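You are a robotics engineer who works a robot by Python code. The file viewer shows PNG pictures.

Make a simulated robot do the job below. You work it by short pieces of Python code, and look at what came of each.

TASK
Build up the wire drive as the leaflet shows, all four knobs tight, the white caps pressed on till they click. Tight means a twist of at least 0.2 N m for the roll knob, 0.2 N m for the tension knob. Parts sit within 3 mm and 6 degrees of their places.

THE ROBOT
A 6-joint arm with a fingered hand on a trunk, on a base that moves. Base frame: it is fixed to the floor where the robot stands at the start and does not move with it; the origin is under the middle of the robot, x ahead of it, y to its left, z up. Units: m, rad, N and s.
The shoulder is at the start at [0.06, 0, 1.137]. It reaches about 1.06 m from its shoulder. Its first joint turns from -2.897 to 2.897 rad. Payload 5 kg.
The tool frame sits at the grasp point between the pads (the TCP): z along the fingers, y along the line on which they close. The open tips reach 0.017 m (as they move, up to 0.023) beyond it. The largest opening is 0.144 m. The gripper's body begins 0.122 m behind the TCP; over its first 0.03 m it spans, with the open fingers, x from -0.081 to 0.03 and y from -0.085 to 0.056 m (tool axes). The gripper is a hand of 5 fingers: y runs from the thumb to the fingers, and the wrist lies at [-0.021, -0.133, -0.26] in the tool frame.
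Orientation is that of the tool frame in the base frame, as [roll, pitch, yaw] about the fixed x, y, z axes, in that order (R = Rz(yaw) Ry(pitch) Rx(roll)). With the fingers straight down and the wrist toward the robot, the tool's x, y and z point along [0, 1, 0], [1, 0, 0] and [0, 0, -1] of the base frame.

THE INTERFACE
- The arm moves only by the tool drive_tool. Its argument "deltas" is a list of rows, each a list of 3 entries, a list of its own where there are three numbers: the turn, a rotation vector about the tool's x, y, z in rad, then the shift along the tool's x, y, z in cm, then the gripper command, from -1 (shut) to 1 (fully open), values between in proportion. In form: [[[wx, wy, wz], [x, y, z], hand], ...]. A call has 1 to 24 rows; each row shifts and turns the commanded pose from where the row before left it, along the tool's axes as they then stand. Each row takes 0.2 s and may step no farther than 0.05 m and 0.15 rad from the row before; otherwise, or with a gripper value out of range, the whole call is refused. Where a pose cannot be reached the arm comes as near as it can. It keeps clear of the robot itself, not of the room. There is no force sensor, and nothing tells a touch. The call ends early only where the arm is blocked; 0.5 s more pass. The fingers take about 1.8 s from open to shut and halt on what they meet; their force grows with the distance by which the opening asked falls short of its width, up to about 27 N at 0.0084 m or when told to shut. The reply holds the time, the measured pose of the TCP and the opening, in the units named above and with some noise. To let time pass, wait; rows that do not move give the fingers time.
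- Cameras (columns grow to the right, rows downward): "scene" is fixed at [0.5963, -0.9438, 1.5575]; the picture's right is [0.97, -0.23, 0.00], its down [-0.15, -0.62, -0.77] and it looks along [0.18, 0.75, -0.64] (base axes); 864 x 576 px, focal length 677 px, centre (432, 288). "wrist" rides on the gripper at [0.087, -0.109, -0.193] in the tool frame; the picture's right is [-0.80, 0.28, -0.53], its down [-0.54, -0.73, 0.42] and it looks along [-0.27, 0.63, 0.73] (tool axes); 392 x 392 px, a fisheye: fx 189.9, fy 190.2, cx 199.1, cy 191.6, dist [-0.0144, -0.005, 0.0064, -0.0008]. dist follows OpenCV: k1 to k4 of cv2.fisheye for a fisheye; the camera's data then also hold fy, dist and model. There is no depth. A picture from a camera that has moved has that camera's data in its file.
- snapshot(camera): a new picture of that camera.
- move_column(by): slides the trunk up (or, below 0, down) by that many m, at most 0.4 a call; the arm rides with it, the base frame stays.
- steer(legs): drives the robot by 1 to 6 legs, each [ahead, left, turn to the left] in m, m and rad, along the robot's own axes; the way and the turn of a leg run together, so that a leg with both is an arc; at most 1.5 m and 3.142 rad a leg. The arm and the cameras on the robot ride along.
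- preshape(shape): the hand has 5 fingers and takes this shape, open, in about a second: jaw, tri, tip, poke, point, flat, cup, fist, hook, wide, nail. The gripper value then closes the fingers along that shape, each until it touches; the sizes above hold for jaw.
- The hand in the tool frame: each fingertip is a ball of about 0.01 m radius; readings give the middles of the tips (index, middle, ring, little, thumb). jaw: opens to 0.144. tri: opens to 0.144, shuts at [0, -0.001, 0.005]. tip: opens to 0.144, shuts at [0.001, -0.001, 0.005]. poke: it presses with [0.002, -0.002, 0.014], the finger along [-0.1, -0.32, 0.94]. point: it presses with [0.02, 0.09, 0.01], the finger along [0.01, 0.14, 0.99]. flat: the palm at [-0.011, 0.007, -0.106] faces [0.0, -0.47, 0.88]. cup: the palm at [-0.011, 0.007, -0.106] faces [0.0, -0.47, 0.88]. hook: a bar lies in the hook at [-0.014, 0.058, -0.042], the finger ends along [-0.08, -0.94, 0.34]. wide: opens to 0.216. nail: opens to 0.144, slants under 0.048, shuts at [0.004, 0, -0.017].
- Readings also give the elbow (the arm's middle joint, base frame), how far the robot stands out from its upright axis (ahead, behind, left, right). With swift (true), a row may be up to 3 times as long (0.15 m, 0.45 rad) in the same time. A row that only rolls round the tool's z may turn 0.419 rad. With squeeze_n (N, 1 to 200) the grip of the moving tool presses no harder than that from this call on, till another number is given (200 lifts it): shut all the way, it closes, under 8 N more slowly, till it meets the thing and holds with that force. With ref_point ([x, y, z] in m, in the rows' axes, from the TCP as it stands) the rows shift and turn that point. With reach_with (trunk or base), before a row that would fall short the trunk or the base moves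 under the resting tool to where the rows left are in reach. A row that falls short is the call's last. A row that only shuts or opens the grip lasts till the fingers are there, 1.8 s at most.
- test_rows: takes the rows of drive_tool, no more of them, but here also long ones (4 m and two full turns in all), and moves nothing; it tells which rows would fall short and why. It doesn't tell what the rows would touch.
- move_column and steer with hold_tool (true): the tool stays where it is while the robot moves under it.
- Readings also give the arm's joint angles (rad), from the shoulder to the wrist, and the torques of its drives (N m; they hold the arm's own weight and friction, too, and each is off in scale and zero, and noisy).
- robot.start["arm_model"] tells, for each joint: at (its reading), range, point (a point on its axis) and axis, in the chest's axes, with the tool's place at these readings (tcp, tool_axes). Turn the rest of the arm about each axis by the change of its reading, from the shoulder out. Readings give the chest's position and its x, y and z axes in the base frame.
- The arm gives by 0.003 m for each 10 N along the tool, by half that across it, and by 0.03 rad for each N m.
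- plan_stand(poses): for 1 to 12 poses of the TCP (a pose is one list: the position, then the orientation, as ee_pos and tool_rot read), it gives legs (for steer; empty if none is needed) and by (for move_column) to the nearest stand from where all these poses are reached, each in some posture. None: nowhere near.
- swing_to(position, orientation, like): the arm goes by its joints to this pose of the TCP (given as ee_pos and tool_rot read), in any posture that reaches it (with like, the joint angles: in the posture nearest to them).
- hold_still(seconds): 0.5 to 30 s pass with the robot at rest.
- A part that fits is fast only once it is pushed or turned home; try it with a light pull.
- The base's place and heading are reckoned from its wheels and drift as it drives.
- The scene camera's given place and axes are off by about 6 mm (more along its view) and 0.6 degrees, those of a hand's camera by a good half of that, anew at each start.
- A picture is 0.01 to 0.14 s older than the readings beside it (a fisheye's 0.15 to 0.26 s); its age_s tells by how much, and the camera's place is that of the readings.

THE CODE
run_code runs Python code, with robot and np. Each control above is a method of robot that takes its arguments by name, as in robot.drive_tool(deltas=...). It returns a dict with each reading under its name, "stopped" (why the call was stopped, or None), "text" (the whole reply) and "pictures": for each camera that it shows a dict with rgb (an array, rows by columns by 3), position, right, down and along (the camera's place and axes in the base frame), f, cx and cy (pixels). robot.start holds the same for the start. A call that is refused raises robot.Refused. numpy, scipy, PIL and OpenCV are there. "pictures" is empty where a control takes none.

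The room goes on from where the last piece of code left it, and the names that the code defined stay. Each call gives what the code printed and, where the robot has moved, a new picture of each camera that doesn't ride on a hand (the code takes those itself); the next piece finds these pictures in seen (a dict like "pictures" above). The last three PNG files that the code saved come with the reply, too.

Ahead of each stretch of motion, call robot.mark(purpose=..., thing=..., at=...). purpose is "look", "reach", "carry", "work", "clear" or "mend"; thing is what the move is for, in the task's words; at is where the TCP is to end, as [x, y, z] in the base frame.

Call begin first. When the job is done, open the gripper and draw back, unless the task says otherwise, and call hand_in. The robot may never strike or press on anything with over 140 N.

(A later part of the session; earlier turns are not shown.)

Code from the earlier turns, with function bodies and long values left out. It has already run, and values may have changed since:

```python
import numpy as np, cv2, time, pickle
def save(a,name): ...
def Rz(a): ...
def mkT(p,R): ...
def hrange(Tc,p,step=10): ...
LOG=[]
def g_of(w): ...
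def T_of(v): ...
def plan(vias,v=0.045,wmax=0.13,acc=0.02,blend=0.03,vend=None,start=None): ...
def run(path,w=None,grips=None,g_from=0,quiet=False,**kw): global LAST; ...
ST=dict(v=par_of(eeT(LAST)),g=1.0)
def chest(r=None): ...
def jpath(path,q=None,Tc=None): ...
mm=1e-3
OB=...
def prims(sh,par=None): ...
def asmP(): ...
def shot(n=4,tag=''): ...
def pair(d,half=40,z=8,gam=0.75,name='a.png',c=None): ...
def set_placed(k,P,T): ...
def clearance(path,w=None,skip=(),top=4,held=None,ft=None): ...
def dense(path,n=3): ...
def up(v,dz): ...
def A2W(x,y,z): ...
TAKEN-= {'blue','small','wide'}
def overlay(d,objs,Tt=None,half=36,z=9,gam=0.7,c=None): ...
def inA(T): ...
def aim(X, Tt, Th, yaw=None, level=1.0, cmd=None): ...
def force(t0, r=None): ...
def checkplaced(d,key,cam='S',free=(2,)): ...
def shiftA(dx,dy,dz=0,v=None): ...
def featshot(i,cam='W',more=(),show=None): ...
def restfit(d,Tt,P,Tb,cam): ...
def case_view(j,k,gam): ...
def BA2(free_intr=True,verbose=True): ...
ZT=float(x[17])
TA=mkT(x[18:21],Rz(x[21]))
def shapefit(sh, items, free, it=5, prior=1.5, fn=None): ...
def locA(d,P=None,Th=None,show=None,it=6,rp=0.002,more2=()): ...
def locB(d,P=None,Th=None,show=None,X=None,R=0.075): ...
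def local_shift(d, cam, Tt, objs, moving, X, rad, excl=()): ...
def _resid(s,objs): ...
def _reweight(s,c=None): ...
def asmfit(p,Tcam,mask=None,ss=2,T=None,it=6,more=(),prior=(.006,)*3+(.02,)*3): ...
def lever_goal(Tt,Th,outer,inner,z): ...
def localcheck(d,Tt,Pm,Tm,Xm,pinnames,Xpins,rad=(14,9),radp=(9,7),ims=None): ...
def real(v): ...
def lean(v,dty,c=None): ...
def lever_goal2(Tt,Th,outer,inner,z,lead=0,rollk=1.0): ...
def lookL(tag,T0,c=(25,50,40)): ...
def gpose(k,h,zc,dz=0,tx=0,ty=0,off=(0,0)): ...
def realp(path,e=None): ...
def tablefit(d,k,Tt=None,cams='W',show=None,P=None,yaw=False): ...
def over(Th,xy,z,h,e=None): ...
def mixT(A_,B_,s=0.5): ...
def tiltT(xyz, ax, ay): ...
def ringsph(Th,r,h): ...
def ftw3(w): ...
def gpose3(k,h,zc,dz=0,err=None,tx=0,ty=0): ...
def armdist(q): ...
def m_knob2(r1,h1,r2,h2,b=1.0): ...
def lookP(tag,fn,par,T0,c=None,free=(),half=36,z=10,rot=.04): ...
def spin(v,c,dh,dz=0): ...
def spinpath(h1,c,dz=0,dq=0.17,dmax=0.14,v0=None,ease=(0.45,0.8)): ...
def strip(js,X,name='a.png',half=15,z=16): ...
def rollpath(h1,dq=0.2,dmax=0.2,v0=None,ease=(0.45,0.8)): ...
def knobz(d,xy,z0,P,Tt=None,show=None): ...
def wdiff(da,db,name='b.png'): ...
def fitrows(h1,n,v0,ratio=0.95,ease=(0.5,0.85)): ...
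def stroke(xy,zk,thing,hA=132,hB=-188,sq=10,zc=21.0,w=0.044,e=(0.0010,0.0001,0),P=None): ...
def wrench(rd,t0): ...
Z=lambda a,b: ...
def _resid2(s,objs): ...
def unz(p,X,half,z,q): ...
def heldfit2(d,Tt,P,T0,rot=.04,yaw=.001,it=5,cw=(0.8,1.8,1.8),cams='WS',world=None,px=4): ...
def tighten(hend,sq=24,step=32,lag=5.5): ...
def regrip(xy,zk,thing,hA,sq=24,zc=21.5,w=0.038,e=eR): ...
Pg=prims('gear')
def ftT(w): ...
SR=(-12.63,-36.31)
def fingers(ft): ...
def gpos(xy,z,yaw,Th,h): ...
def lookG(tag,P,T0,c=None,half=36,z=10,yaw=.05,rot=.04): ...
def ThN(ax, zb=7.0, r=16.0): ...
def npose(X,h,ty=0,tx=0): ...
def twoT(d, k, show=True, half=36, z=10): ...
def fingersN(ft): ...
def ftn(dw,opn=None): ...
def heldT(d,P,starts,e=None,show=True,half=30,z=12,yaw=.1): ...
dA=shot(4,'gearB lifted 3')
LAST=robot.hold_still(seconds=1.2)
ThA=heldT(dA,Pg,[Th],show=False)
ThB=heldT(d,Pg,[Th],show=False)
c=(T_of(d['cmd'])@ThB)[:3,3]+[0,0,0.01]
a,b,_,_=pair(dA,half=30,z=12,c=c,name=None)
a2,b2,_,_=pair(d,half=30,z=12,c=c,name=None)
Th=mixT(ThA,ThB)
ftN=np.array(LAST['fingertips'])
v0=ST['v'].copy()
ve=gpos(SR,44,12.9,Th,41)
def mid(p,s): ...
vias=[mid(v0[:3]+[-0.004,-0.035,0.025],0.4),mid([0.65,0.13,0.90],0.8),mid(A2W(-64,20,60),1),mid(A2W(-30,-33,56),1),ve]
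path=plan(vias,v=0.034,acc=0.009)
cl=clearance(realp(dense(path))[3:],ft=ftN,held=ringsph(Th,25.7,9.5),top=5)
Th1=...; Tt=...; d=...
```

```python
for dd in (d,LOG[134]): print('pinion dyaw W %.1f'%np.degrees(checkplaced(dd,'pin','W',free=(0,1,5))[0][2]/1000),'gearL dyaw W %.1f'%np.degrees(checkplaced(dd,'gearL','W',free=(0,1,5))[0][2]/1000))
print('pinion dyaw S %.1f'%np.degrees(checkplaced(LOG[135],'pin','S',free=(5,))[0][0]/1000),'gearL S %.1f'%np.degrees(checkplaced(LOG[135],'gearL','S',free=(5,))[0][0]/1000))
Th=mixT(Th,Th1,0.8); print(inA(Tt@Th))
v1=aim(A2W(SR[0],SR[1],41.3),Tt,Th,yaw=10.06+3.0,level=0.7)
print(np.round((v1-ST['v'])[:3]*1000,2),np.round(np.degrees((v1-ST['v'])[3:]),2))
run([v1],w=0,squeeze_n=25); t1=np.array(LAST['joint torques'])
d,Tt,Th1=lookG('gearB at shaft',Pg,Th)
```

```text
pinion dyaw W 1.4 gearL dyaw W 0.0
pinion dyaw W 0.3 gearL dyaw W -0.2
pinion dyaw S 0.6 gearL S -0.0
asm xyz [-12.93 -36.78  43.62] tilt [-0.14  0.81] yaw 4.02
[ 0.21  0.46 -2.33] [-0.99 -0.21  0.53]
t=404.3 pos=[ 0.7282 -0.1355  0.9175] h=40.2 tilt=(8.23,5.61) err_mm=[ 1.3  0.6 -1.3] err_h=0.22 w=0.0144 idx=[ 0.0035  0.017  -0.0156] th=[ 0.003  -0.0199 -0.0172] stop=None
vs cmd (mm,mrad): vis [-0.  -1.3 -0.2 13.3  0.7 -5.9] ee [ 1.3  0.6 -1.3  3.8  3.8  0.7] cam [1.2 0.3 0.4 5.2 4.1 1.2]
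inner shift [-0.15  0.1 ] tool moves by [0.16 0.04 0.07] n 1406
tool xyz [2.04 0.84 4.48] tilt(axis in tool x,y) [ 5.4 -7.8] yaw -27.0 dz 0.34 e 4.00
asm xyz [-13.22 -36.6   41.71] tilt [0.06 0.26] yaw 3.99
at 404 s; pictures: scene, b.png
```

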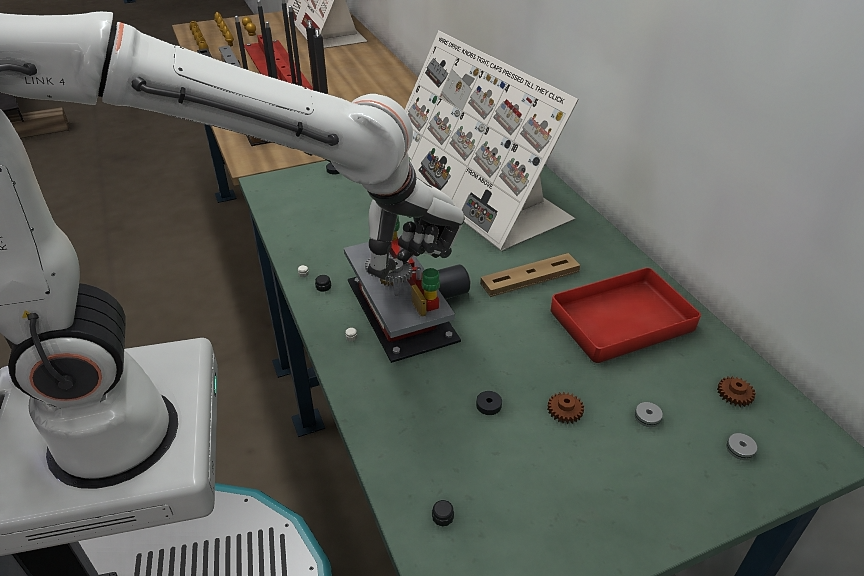

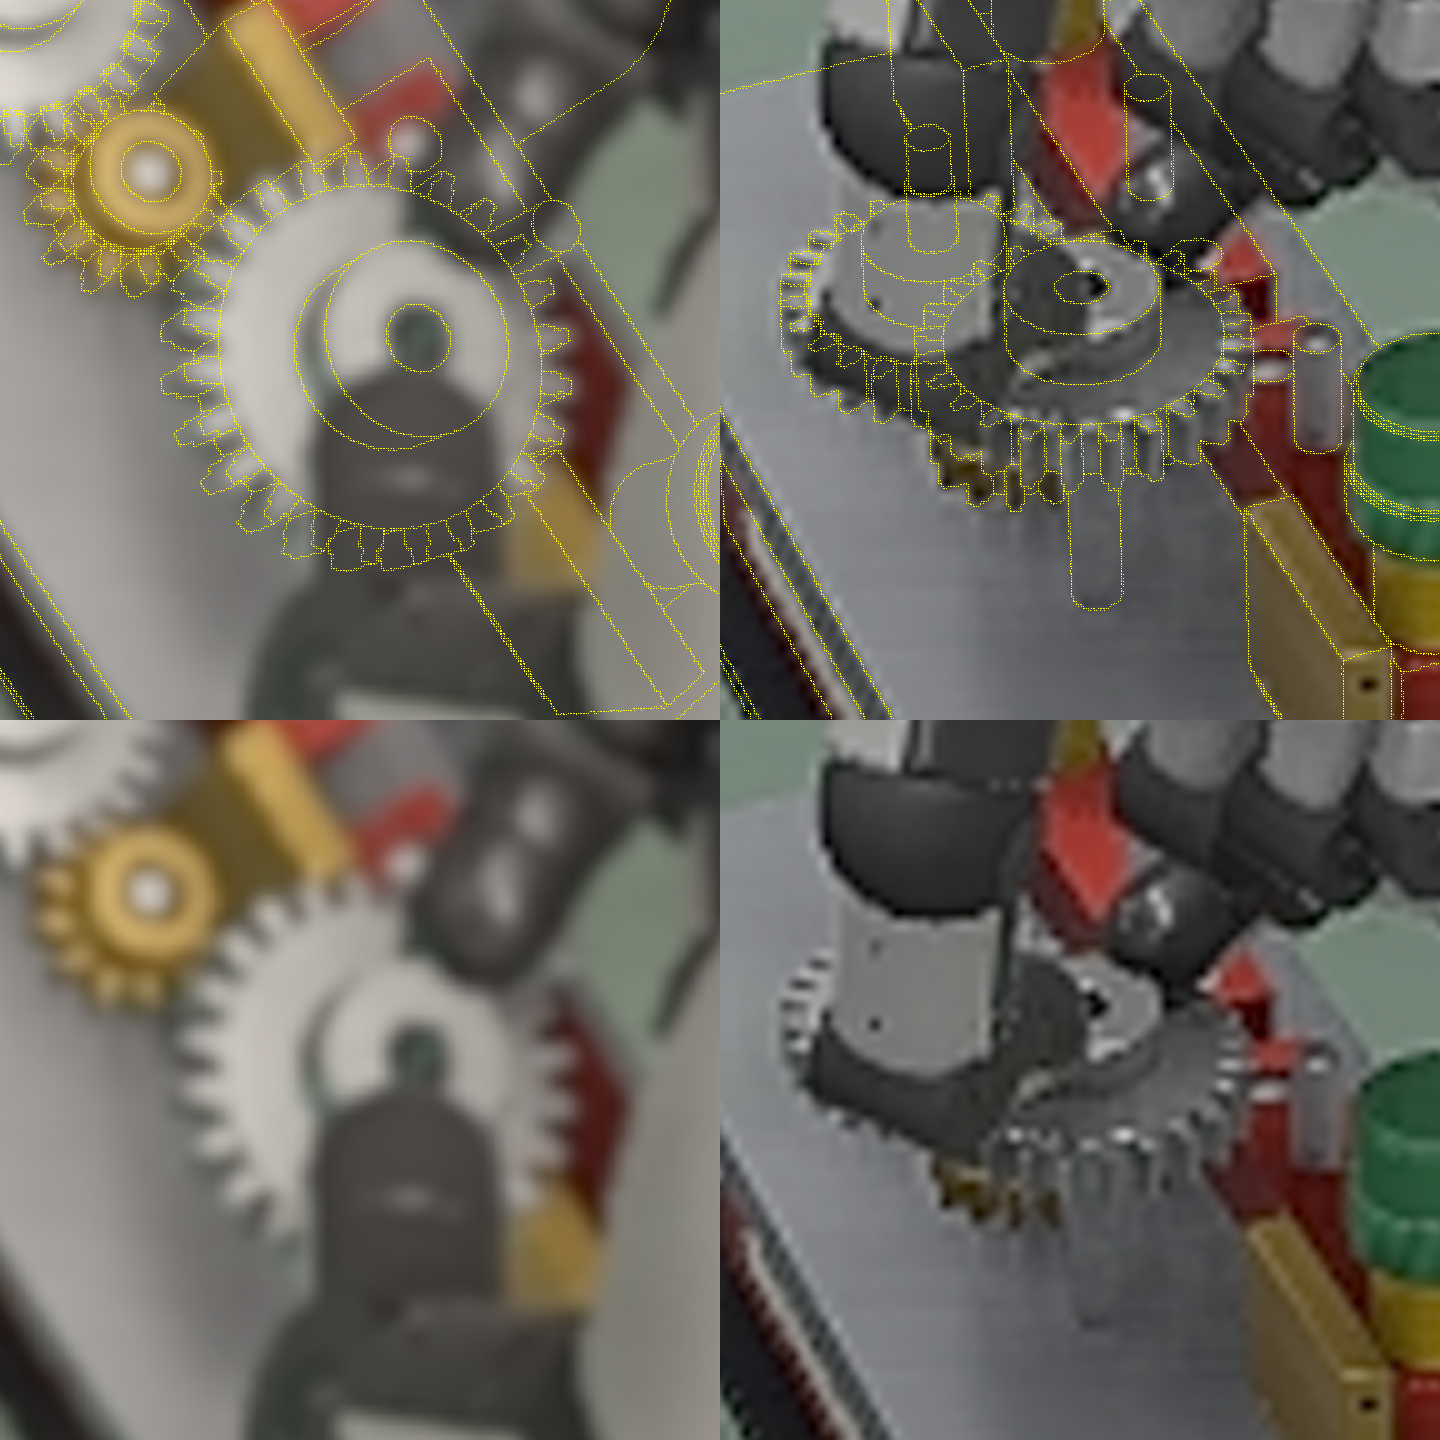

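```python
Th=mixT(Th,Th1,0.5)
v1=spin(shiftA(0.55,0.3,-2.0),Th[:3,3],-0.5); v2=up(v1,-0.0045)
run([v1,v2],w=0,squeeze_n=25); print(force(t1))
d,Tt,Th1=lookG('gearB on thread',Pg,Th)
```

```text
t=405.3 pos=[ 0.7287 -0.1362  0.9109] h=39.7 tilt=(8.28,5.50) err_mm=[ 1.3 -0.5 -1.4] err_h=0.14 w=0.0144 idx=[ 0.0035  0.017  -0.0156] th=[ 0.003  -0.0199 -0.0172] stop=None
[-0.5 -0.2  1. ]
vs cmd (mm,mrad): vis [-0.3 -1.5 -0.7  3.9  0.2 -2. ] ee [ 1.3 -0.5 -1.4  2.5  4.8 -1.3] cam [ 0.3 -0.5  0.4  3.7  4.2 -1. ]
inner shift [ 0.09 -0.05] tool moves by [-0.1  -0.01 -0.04] n 2161
tool xyz [1.95 0.93 3.81] tilt(axis in tool x,y) [ 5.8 -8.1] yaw -26.9 dz -0.44 e 3.74
asm xyz [-12.99 -36.53  35.19] tilt [-0.34  0.21] yaw 3.06
at 405 s; pictures: scene, b.png
```

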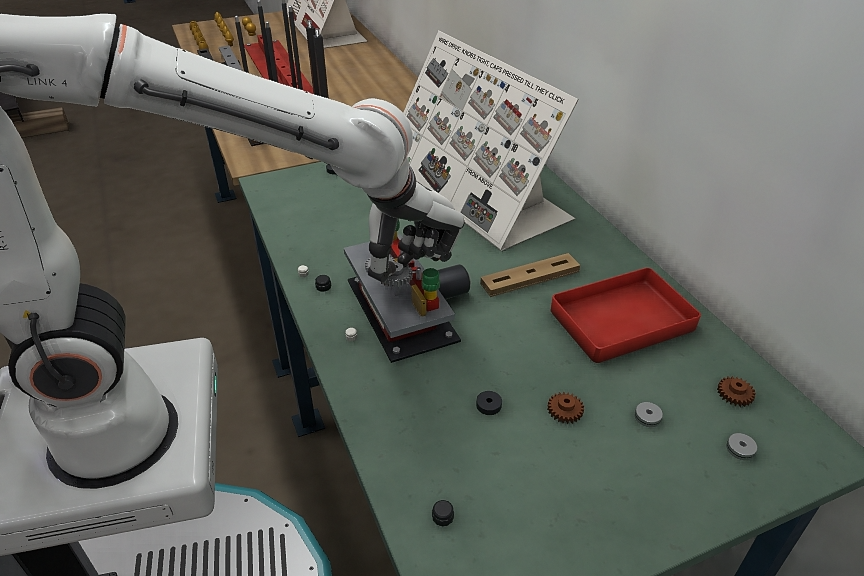

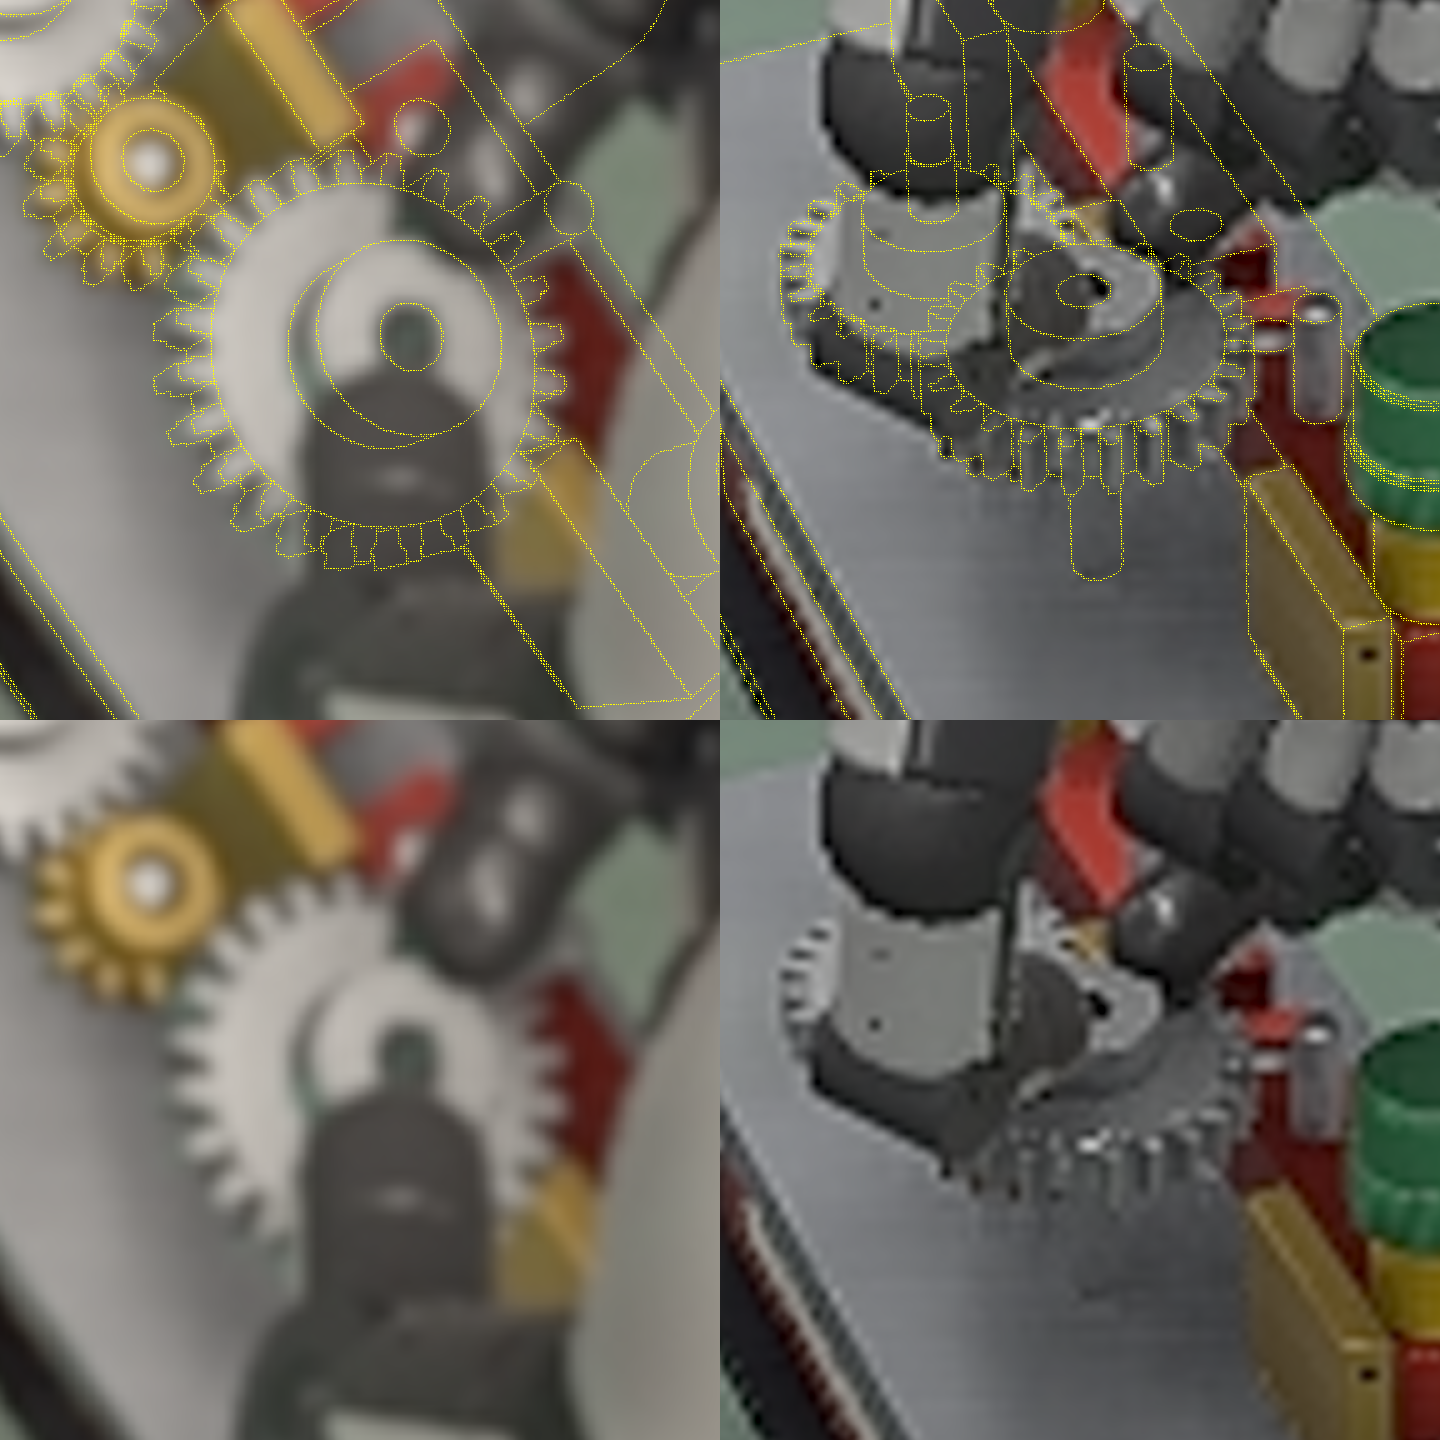

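```python
Th=mixT(Th,Th1,0.5)
v1=shiftA(0.35,0.2,-3.2); v2=up(v1,-0.0022); v3=up(v1,-0.0045)
run([v1,v2,v3],w=0,squeeze_n=25); print(force(t1))
d,Tt,Th1=lookG('gearB past shoulder',Pg,Th)
```

```text
t=406.2 pos=[ 0.7303 -0.1375  0.9029] h=39.7 tilt=(8.28,5.50) err_mm=[ 2.6 -2.1 -1.7] err_h=0.14 w=0.0145 idx=[ 0.0035  0.017  -0.0156] th=[ 0.0033 -0.0201 -0.0175] stop=None
[-1.4 -0.6  1. ]
vs cmd (mm,mrad): vis [ 1.2 -0.8 -0.2  6.2 -1.3 -1.8] ee [ 2.6 -2.1 -1.7  2.5  4.8 -1.3] cam [ 0.1 -0.2 -0.5  3.8  3.8  0.2]
inner shift [ 0.   -0.09] tool moves by [-0.04 -0.08 -0.02] n 2235
tool xyz [2.4  0.16 3.83] tilt(axis in tool x,y) [ 6.2 -7.6] yaw -27.5 dz 1.07 e 3.72
asm xyz [-11.91 -35.97  28.13] tilt [-0.11  0.75] yaw 2.56
at 406 s; pictures: scene, b.png
```

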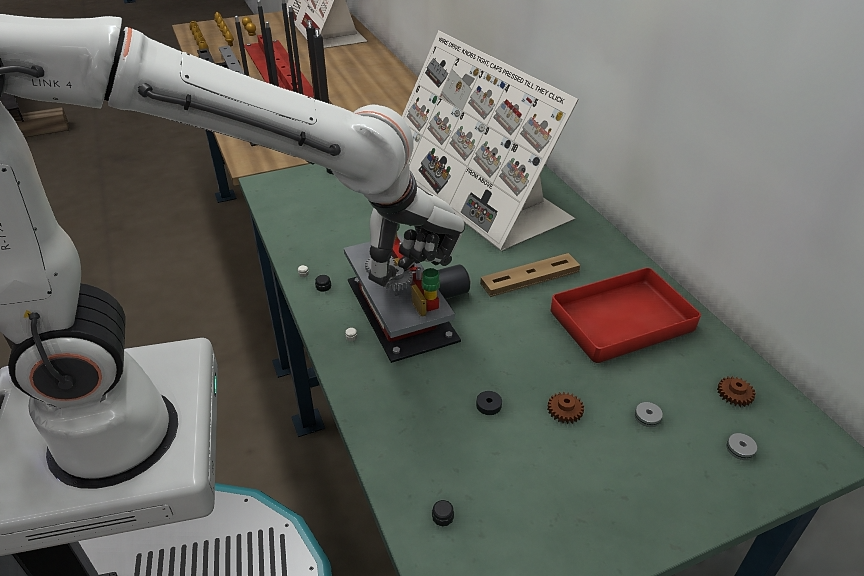

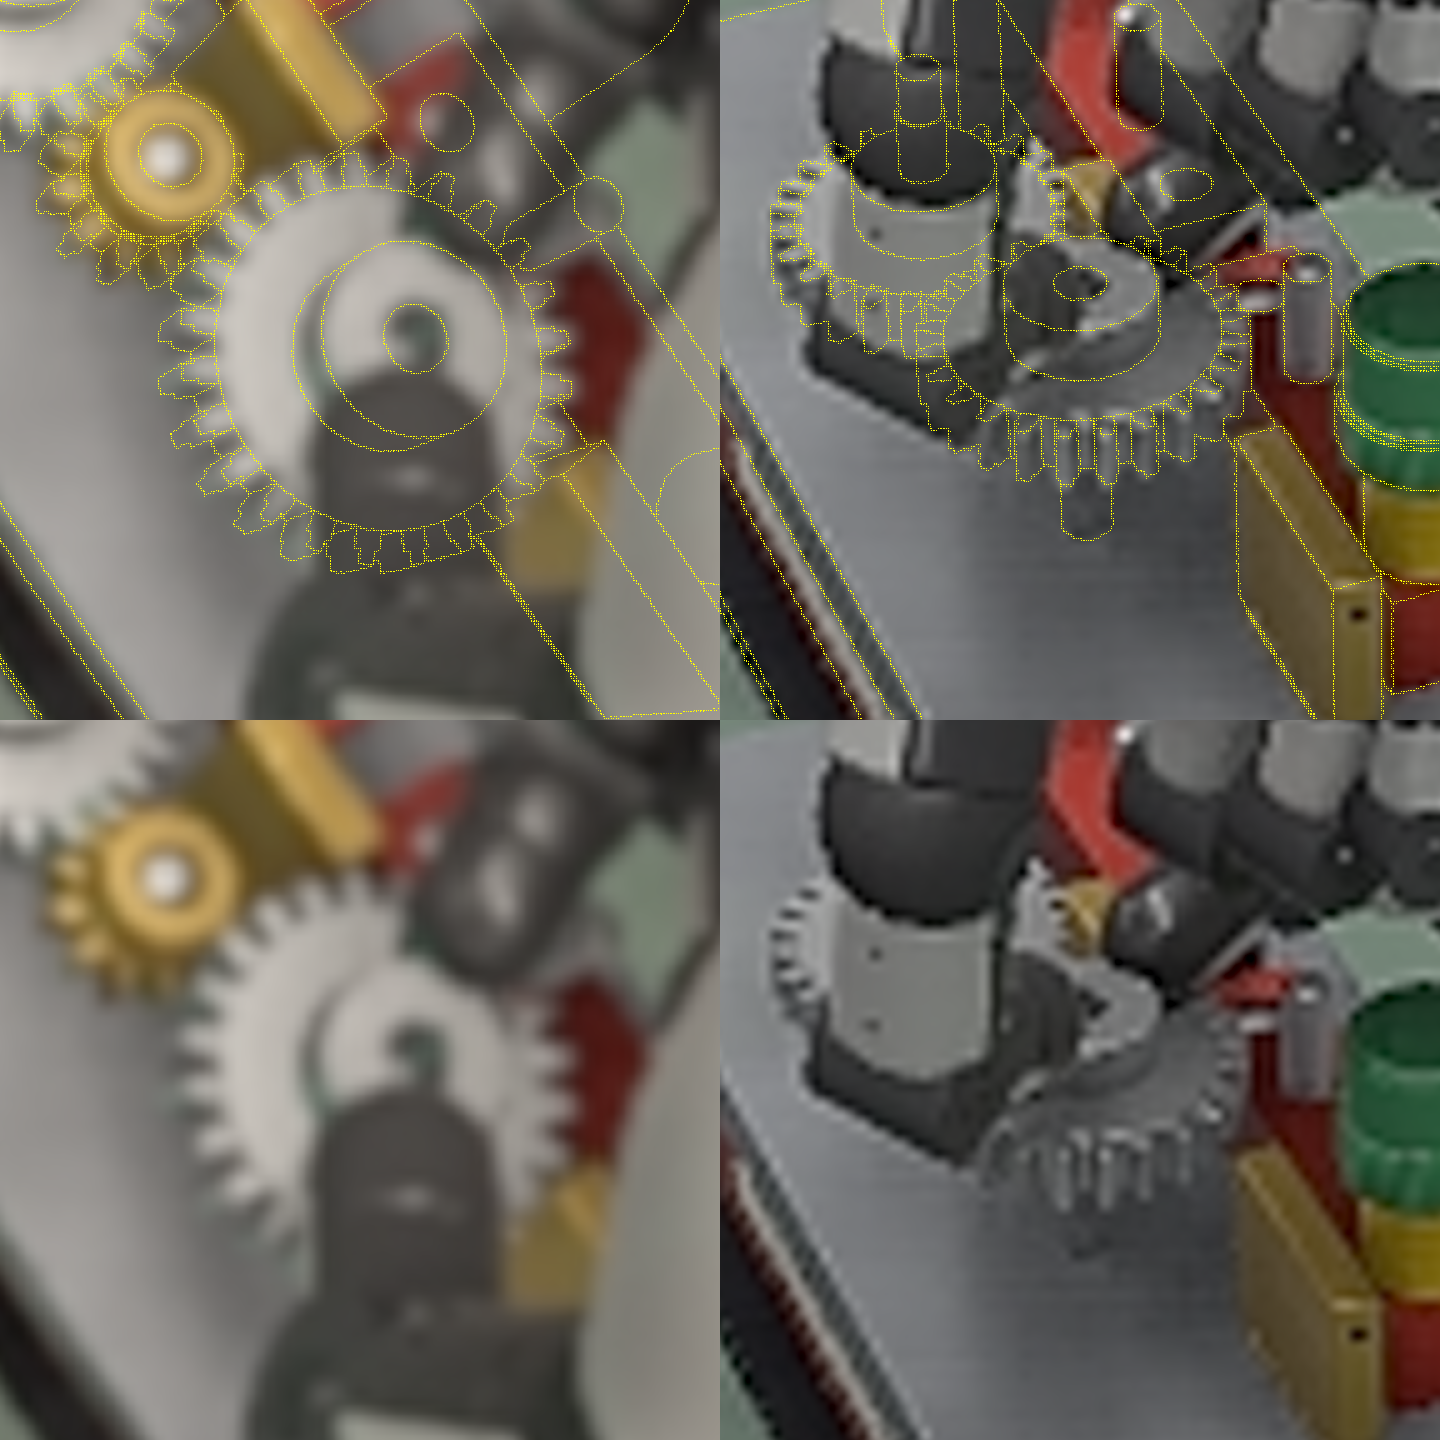

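```python
v1=shiftA(-0.5,-0.2,-4.2)
run([up(v1,0.002),v1],w=0,squeeze_n=25); print(force(t1))
robot.mark(purpose='clear',thing='second grey gear',at=up(ST['v'],0.04)[:3].tolist())
run([ST['v'].copy(),up(ST['v'],0.001)],w=0.026,squeeze_n=25)
d=shot(4,'gearB released'); Tt=locB(d); res=[]
for z0 in (0.001,0.010,0.018):
    T0=np.linalg.inv(Tt)@TA@mkT([SR[0]*mm,SR[1]*mm,z0],Rz(np.radians(2.8)))
    Tg,dz_,e,vs=heldfit2(d,Tt,Pg,T0,yaw=.05,rot=.01); print(inA(Tt@Tg),round(dz_,2),round(e,2)); res.append((e,Tg))
Tg=min(res,key=lambda a:a[0])[1]
c=A2W(SR[0],SR[1],10); o=overlay(d,[(Pg,Tt@Tg),(asmP(),TA)],Tt,half=36,z=10,c=c); a,b,_,_=pair(d,half=36,z=10,c=c,name=None); save(np.vstack([np.hstack(o),np.hstack([a,b])]),'b.png')
```

```text
t=407.1 pos=[ 0.7293 -0.1369  0.9004] h=39.7 tilt=(8.28,5.50) err_mm=[ 2.  -1.2 -0. ] err_h=0.14 w=0.0145 idx=[ 0.0035  0.017  -0.0156] th=[ 0.0033 -0.0201 -0.0175] stop=None
[-0.5 -1.7  0.9]
t=408.6 pos=[ 0.7279 -0.1355  0.9012] h=39.7 tilt=(8.23,5.50) err_mm=[ 0.6  0.2 -0.2] err_h=0.20 w=0.0267 idx=[ 0.0033  0.0243 -0.0157] th=[ 0.0026 -0.0252 -0.0173] stop=None
vs cmd (mm,mrad): vis [ 0.4 -0.8 -0.7  3.5  0.8 -3.9] ee [ 0.6  0.2 -0.2  3.5  3.8 -1.3] cam [-0.   0.1  0.7  4.2  3.6  0.7]
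inner shift [ 0.12 -0.02] tool moves by [-0.11  0.03 -0.05] n 3035
asm xyz [-12.67 -36.62   0.43] tilt [-0.13 -1.19] yaw 5.05 -0.37 4.04
asm xyz [-12.26 -37.32   7.98] tilt [1.94 1.13] yaw 4.01 -1.05 5.61
asm xyz [-14.68 -37.59  15.86] tilt [ 3.91 -1.6 ] yaw 2.40 -2.92 6.0
at 409 s; pictures: scene, b.png
```

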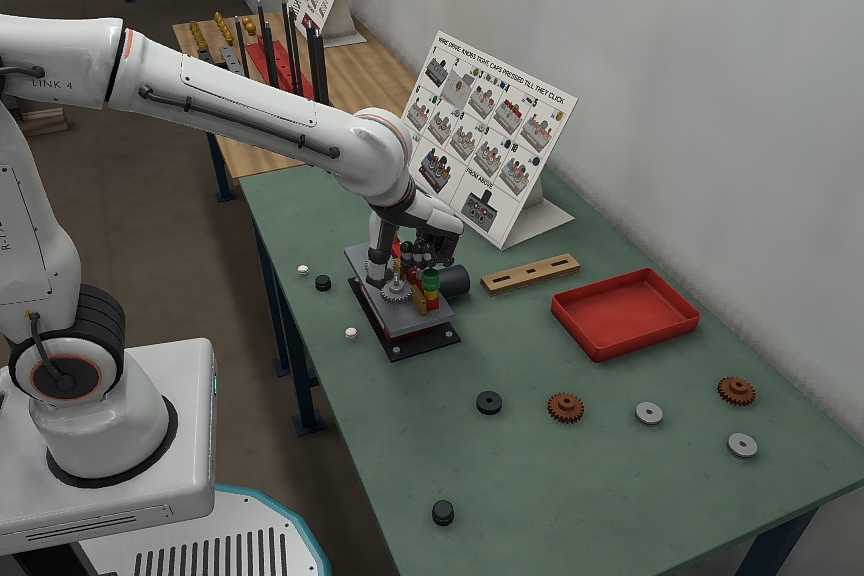

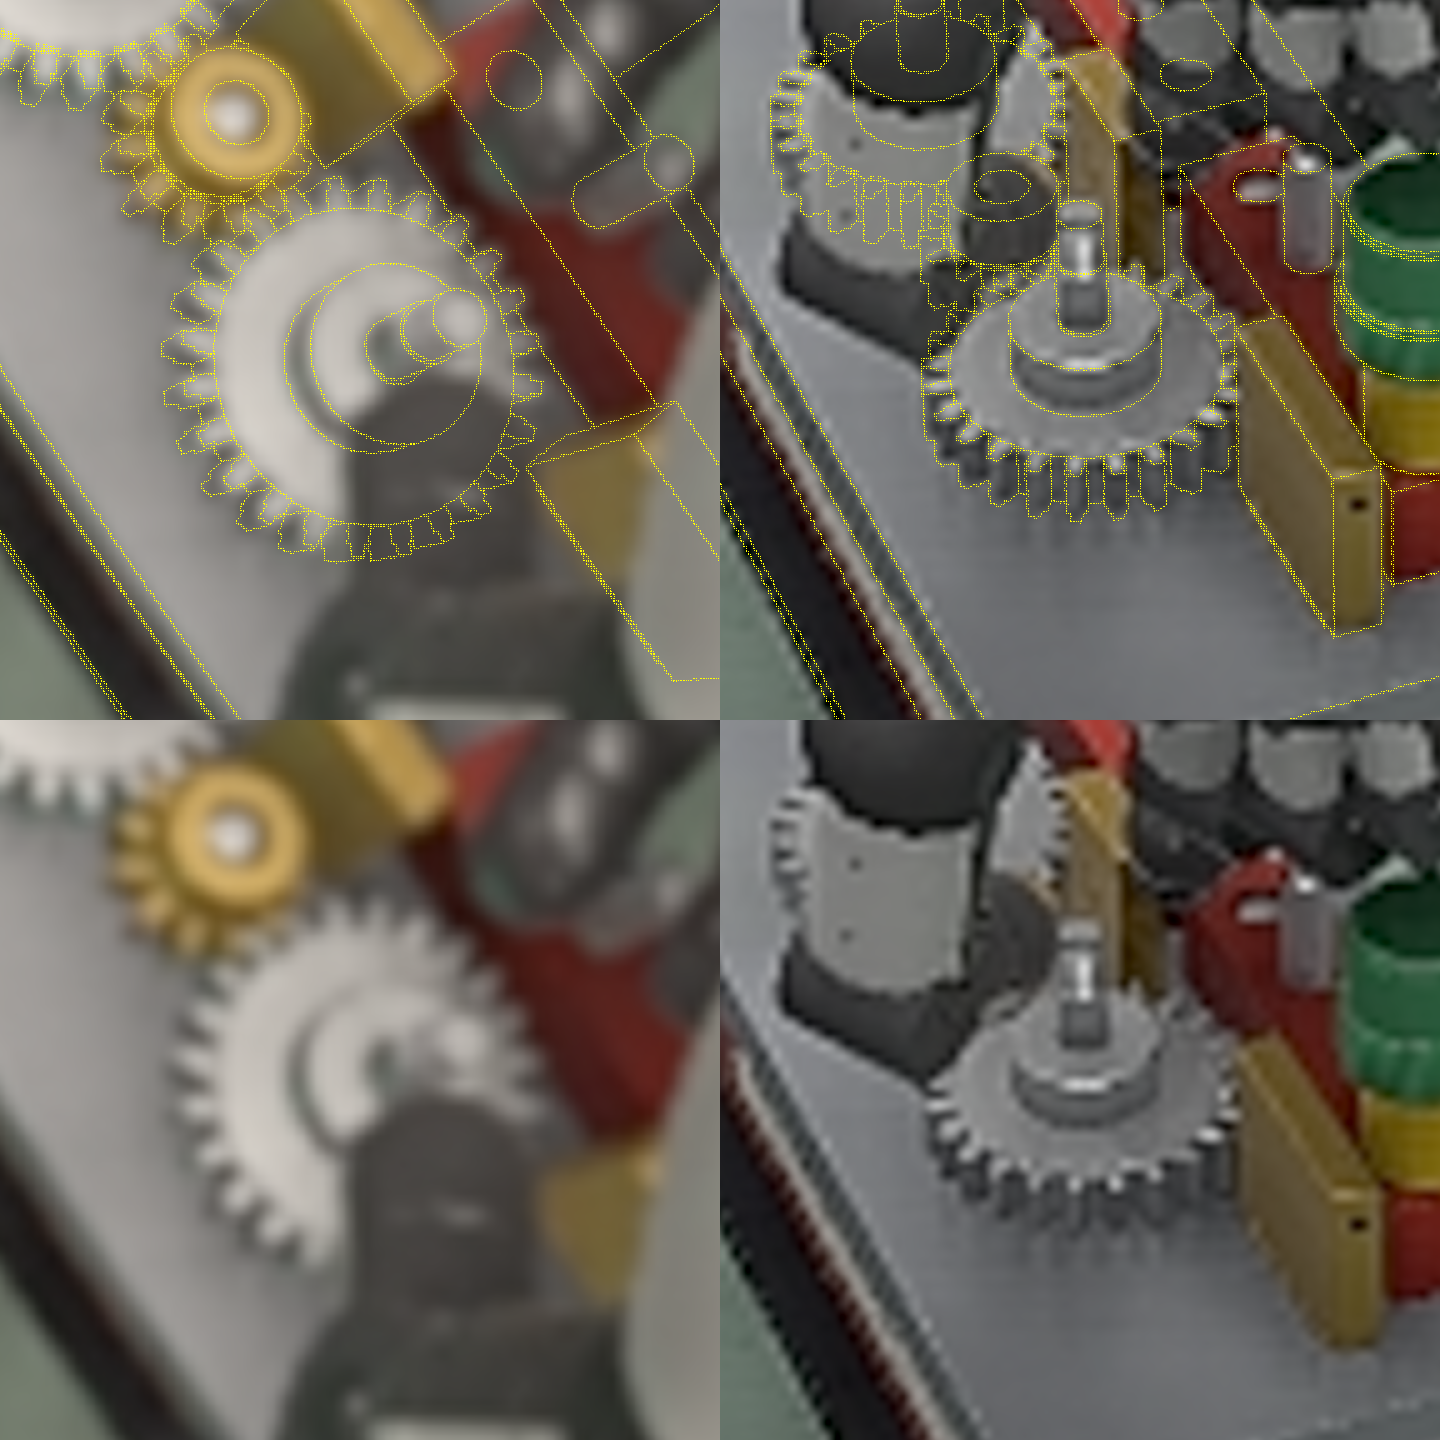

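```python
set_placed('gearR',Pg,mkT([SR[0]*mm,SR[1]*mm,0.0005],Rz(np.radians(4.8))))
Pr=prims('roll'); q0=np.array(LAST['joint angles'])
for k in ('rollA','rollB'):
    o_=OB[k]; print(k,hrange(chest(),[o_[1],o_[2],ZT+0.0]))
    for h in range(-80,41,10):
        v=npose([o_[1],o_[2],ZT+0.002],h); pp=plan([up(ST['v'],0.06),up(v,0.12),v],v=0.048); J=jpath(pp)
        print(' ',h,J[-1,7],np.round(J[-1,:7],2),[(a,b,c) for a,b,c,_ in clearance([v],ft=ftn(0.033),top=3,skip=('table',k))][:2])
```

```text
rollA [[-111, 69]]
  -80 1.0 [ 0.01  0.87  0.    1.1  -1.08  1.35  1.28] [('tray', 43.4, 'F_t2'), ('rollB', 51.1, 'F_i2')]
  -70 1.0 [ 0.03  0.8   0.    1.21 -1.04  1.17  1.23] [('rollB', 37.8, 'F_i2'), ('tray', 44.7, 'F_t2')]
  -60 1.0 [ 0.05  0.74  0.    1.31 -1.    0.99  1.16] [('rollB', 26.4, 'F_i2'), ('bg1', 45.6, 'F_t1')]
  -50 1.0 [ 0.08  0.7   0.    1.38 -0.93  0.82  1.04] [('rollB', 18.7, 'F_i2'), ('bg1', 37.0, 'F_t1')]
  -40 1.0 [ 0.11  0.67  0.    1.43 -0.82  0.67  0.87] [('rollB', 16.8, 'F_i2'), ('bg1', 30.1, 'F_t1')]
  -30 1.0 [ 0.15  0.65  0.    1.46 -0.64  0.54  0.62] [('rollB', 21.3, 'F_i2'), ('bg1', 25.9, 'F_t2')]
  -20 1.0 [ 0.18  0.65  0.    1.47 -0.36  0.46  0.24] [('bg1', 24.0, 'F_t2'), ('rollB', 30.8, 'F_i2')]
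  -10 1.0 [ 0.22  0.66  0.    1.45 -0.02  0.45 -0.24] [('bg1', 25.7, 'F_t2'), ('bg2', 36.0, 'F_i2')]
  0 1.0 [ 0.26  0.68  0.    1.42  0.25  0.51 -0.68] [('bg1', 29.9, 'F_t1'), ('bg2', 32.5, 'F_i2')]
  10 1.0 [ 0.29  0.71  0.    1.36  0.39  0.63 -1.03] [('bg2', 34.6, 'F_i2'), ('bg1', 36.6, 'F_t1')]
  20 1.0 [ 0.31  0.76  0.    1.28  0.44  0.78 -1.3 ] [('bg2', 41.6, 'F_i2'), ('bg1', 45.2, 'F_t1')]
  30 1.0 [ 0.33  0.81  0.    1.18  0.43  0.95 -1.51] [('rollB', 45.8, 'F_c'), ('bg2', 52.3, 'F_i2')]
  40 1.0 [ 0.35  0.89  0.    1.06  0.38  1.13 -1.7 ] [('rollB', 49.0, 'F_c'), ('tray', 60.1, 'F_i2')]
rollB [[-55, 15]]
  -80 0.0 [ 0.11  1.45  0.    0.03 -1.13  1.74  0.76] [('bg2', 31.4, 'F_t1'), ('wall', 35.1, 'cam')]
  -70 0.0 [ 0.13  1.28  0.    0.35 -1.01  1.46  0.79] [('bg2', 41.2, 'F_t1'), ('rollA', 48.4, 'F_t1')]
  -60 0.0 [ 0.15  2.06  0.    0.03 -1.75  2.79 -0.69] [('rollA', 41.8, 'F_t1'), ('bg2', 51.5, 'F_t1')]
  -50 1.0 [ 0.17  1.1   0.    0.68 -0.79  1.06  0.63] [('rollA', 37.7, 'F_t2'), ('bg2', 61.7, 'F_t1')]
  -40 1.0 [ 0.2   1.05  0.    0.77 -0.65  0.91  0.47] [('rollA', 35.8, 'F_t2'), ('bg2', 69.5, 'F_t0')]
  -30 1.0 [ 0.23  1.02  0.    0.82 -0.47  0.81  0.22] [('rollA', 37.3, 'F_t2'), ('bg2', 75.3, 'F_t0')]
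  -20 1.0 [ 0.26  1.02  0.    0.81 -0.27  0.77 -0.08] [('rollA', 41.2, 'F_t1'), ('wall', 70.3, 'F_i2')]
  -10 1.0 [ 0.3   1.05  0.    0.77 -0.08  0.8  -0.41] [('rollA', 47.6, 'F_t1'), ('wall', 64.8, 'F_i2')]
  0 1.0 [ 0.32  1.1   0.    0.67  0.05  0.89 -0.71] [('rollA', 55.9, 'F_t1'), ('bg2', 58.9, 'F_i1')]
  10 0.0 [ 0.35  2.02  0.    0.03 -1.14  2.86 -1.75] [('bg2', 47.7, 'F_i1'), ('wall', 61.1, 'F_i2')]
  20 0.0 [ 0.37  1.4   0.    0.12  0.07  1.35 -1.19] [('bg2', 33.8, 'F_i2'), ('wall', 63.0, 'F_i2')]
  30 0.0 [ 0.39  1.22  0.    0.46  0.22  1.25 -1.42] [('bg2', 20.1, 'F_i2'), ('wall', 67.4, 'F_i2')]
  40 0.0 [ 0.4   1.41  0.    0.13  0.13  1.53 -1.6 ] [('bg2', 7.8, 'F_i2'), ('wall', 70.5, 'palm')]
at 409 s; pictures: none, as the robot has not moved
```

```python
v0=ST['v'].copy(); o_=OB['rollA']
vh=npose([o_[1],o_[2],ZT+0.034],22,0)
def mid(p,s): 
    o=v0+(vh-v0)*s; o[:3]=p; return o
vias=[mid(v0[:3]+[-0.002,0,0.03],0.05),mid(v0[:3]+[0.02,-0.04,0.062],0.3),mid([0.88,-0.30,0.93],0.7),mid([1.015,-0.392,0.87],1),vh]
path=plan(vias,v=0.047)
cl=clearance(realp(dense(path),(0.0008,0,0)),ft=ftn(0.012),top=3,skip=('_sR','_tsR')); cl2=clearance(realp(dense(path[4:])),ft=ftn(0.033),top=3); print(len(path),jpath(path)[:,7].min(),cl,cl2)
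if min(c[1] for c in cl2)>5 and min(c[1] for c in cl)>-0.5:
    robot.mark(purpose='reach',thing='grey roll',at=vh[:3].tolist())
    run(path,grips=[g_of(0.026)]*3+[g_of(0.047)]*(len(path)-3),squeeze_n=27); print(np.round(np.array(LAST['fingertips'])[[0,4]]*1000,1))
    d=shot(5,'over rollA'); Te,Tb,B=twoT(d,'rollA',half=40,z=9)
```

```text
13 1.0 [('gknobRk3', 0.1, 'F_c', 0), ('gknobRk2', 0.6, 'F_c', 0), ('smallg', 5.7, 'F_i0', 0)] [('gknobRk3', -0.5, 'F_c', 0), ('gknobRk2', -0.2, 'F_c', 0), ('smallg', 5.4, 'F_i0', 0)]
at 409 s; pictures: none, as the robot has not moved
```

```python
cl2=clearance(realp(dense(path))[9:],ft=ftn(0.033),top=3); print(cl2)
if min(c[1] for c in cl2)>5:
    robot.mark(purpose='reach',thing='grey roll',at=vh[:3].tolist())
    run(path,grips=[g_of(0.026)]*3+[g_of(0.047)]*(len(path)-3),squeeze_n=27); print(np.round(np.array(LAST['fingertips'])[[0,4]]*1000,1))
    d=shot(5,'over rollA'); Te,Tb,B=twoT(d,'rollA',half=40,z=9)
```

```text
[('rollA', 24.4, 'F_tn', 30), ('gknobRk3', 25.8, 'F_in', 1), ('gknobRk2', 26.6, 'F_in', 1)]
t=412.1 pos=[ 1.0418 -0.4032  0.8281] h=22.0 tilt=(-0.21,0.23) err_mm=[ 2.5  0.5 -0.9] err_h=-0.04 w=0.0428 idx=[ 0.0022  0.034  -0.0161] th=[ 0.0019 -0.0347 -0.0166] stop=None
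[[  2.2  34.  -16.1]
 [  1.9 -34.7 -16.6]]
rollA W [ 1.0384 -0.4014] moved [2.4 0.1] e 2.0
rollA S [ 1.036  -0.4008] moved [0.  0.7] e 3.1
X [ 1.0379 -0.4013  0.0007] miss 2.4 tool xyz [ 3.25 -2.86 22.83] tilt(axis in tool x,y) [0. 0.] yaw -22.0
at 412 s; pictures: scene, a.png
```

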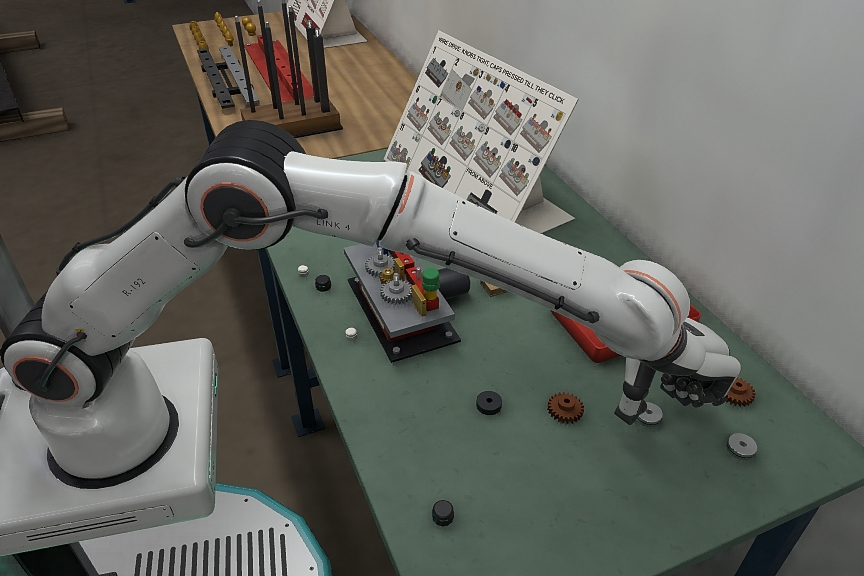

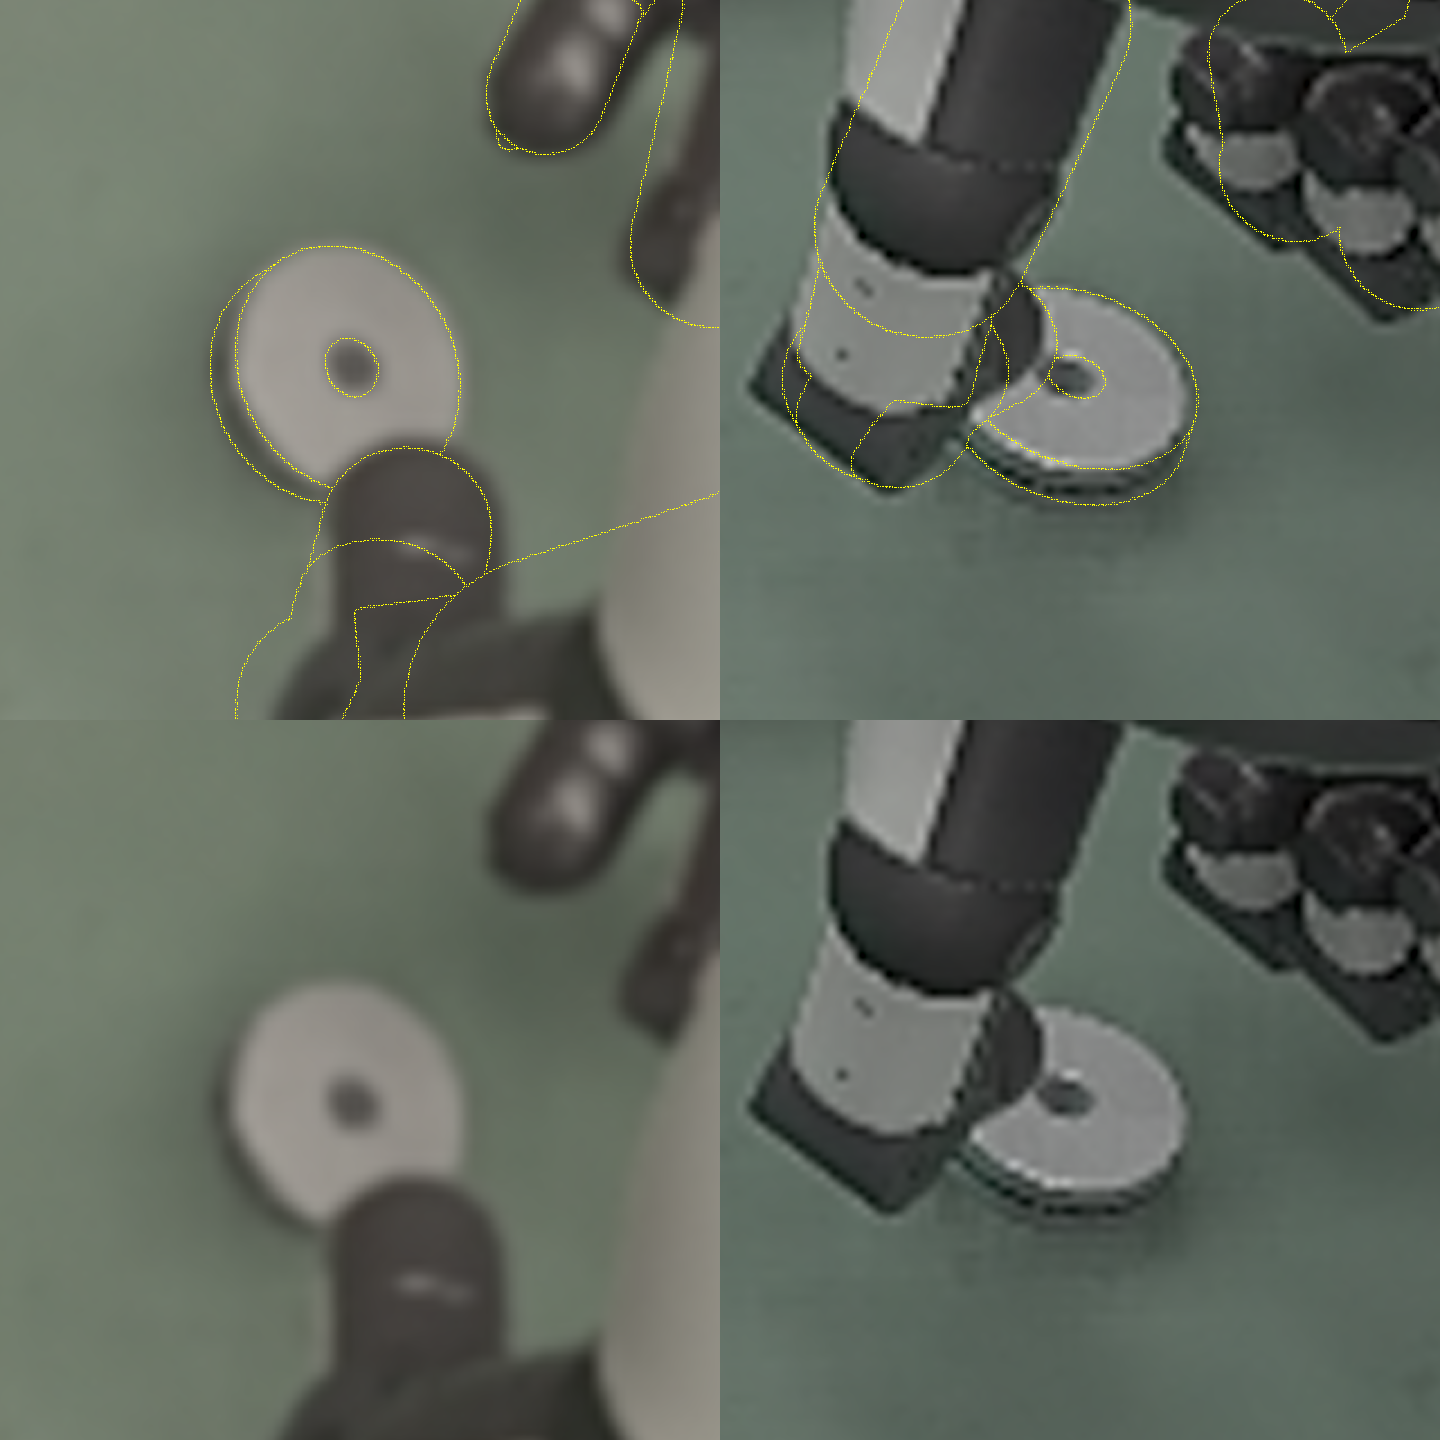

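```python
v0=ST['v'].copy(); R=T_of(v0)[:3,:3]; vg=v0.copy(); vg[:3]+=R@np.array([0.2,-2.0,28.0])*mm
run([v0+(vg-v0)*s for s in (0.4,0.8,0.96,1)],w=0.047,squeeze_n=27); t1=np.array(LAST['joint torques'])
OB['rollA'][1:3]=[1.037,-0.401]
d=shot(5,'around rollA'); Te,Tb,B=twoT(d,'rollA',half=40,z=9); print(np.round(np.array(LAST['fingertips'])[[0,4]]*1000,1))
```

```text
t=413.2 pos=[ 1.0398 -0.4033  0.8004] h=22.0 tilt=(-0.21,0.23) err_mm=[ 2.4  1.  -0.6] err_h=-0.04 w=0.0428 idx=[ 0.0022  0.034  -0.0161] th=[ 0.0019 -0.0347 -0.0166] stop=None
rollA W [ 1.038  -0.4018] moved [ 1.  -0.8] e 2.6
rollA S [ 1.0362 -0.4007] moved [-0.8  0.3] e 4.4
X [ 1.037  -0.4015  0.0015] miss 1.6 tool xyz [ 2.74 -1.96 -5.58] tilt(axis in tool x,y) [0. 0.] yaw -22.0
[[  2.2  34.  -16.1]
 [  1.9 -34.7 -16.6]]
at 413 s; pictures: scene, a.png
```

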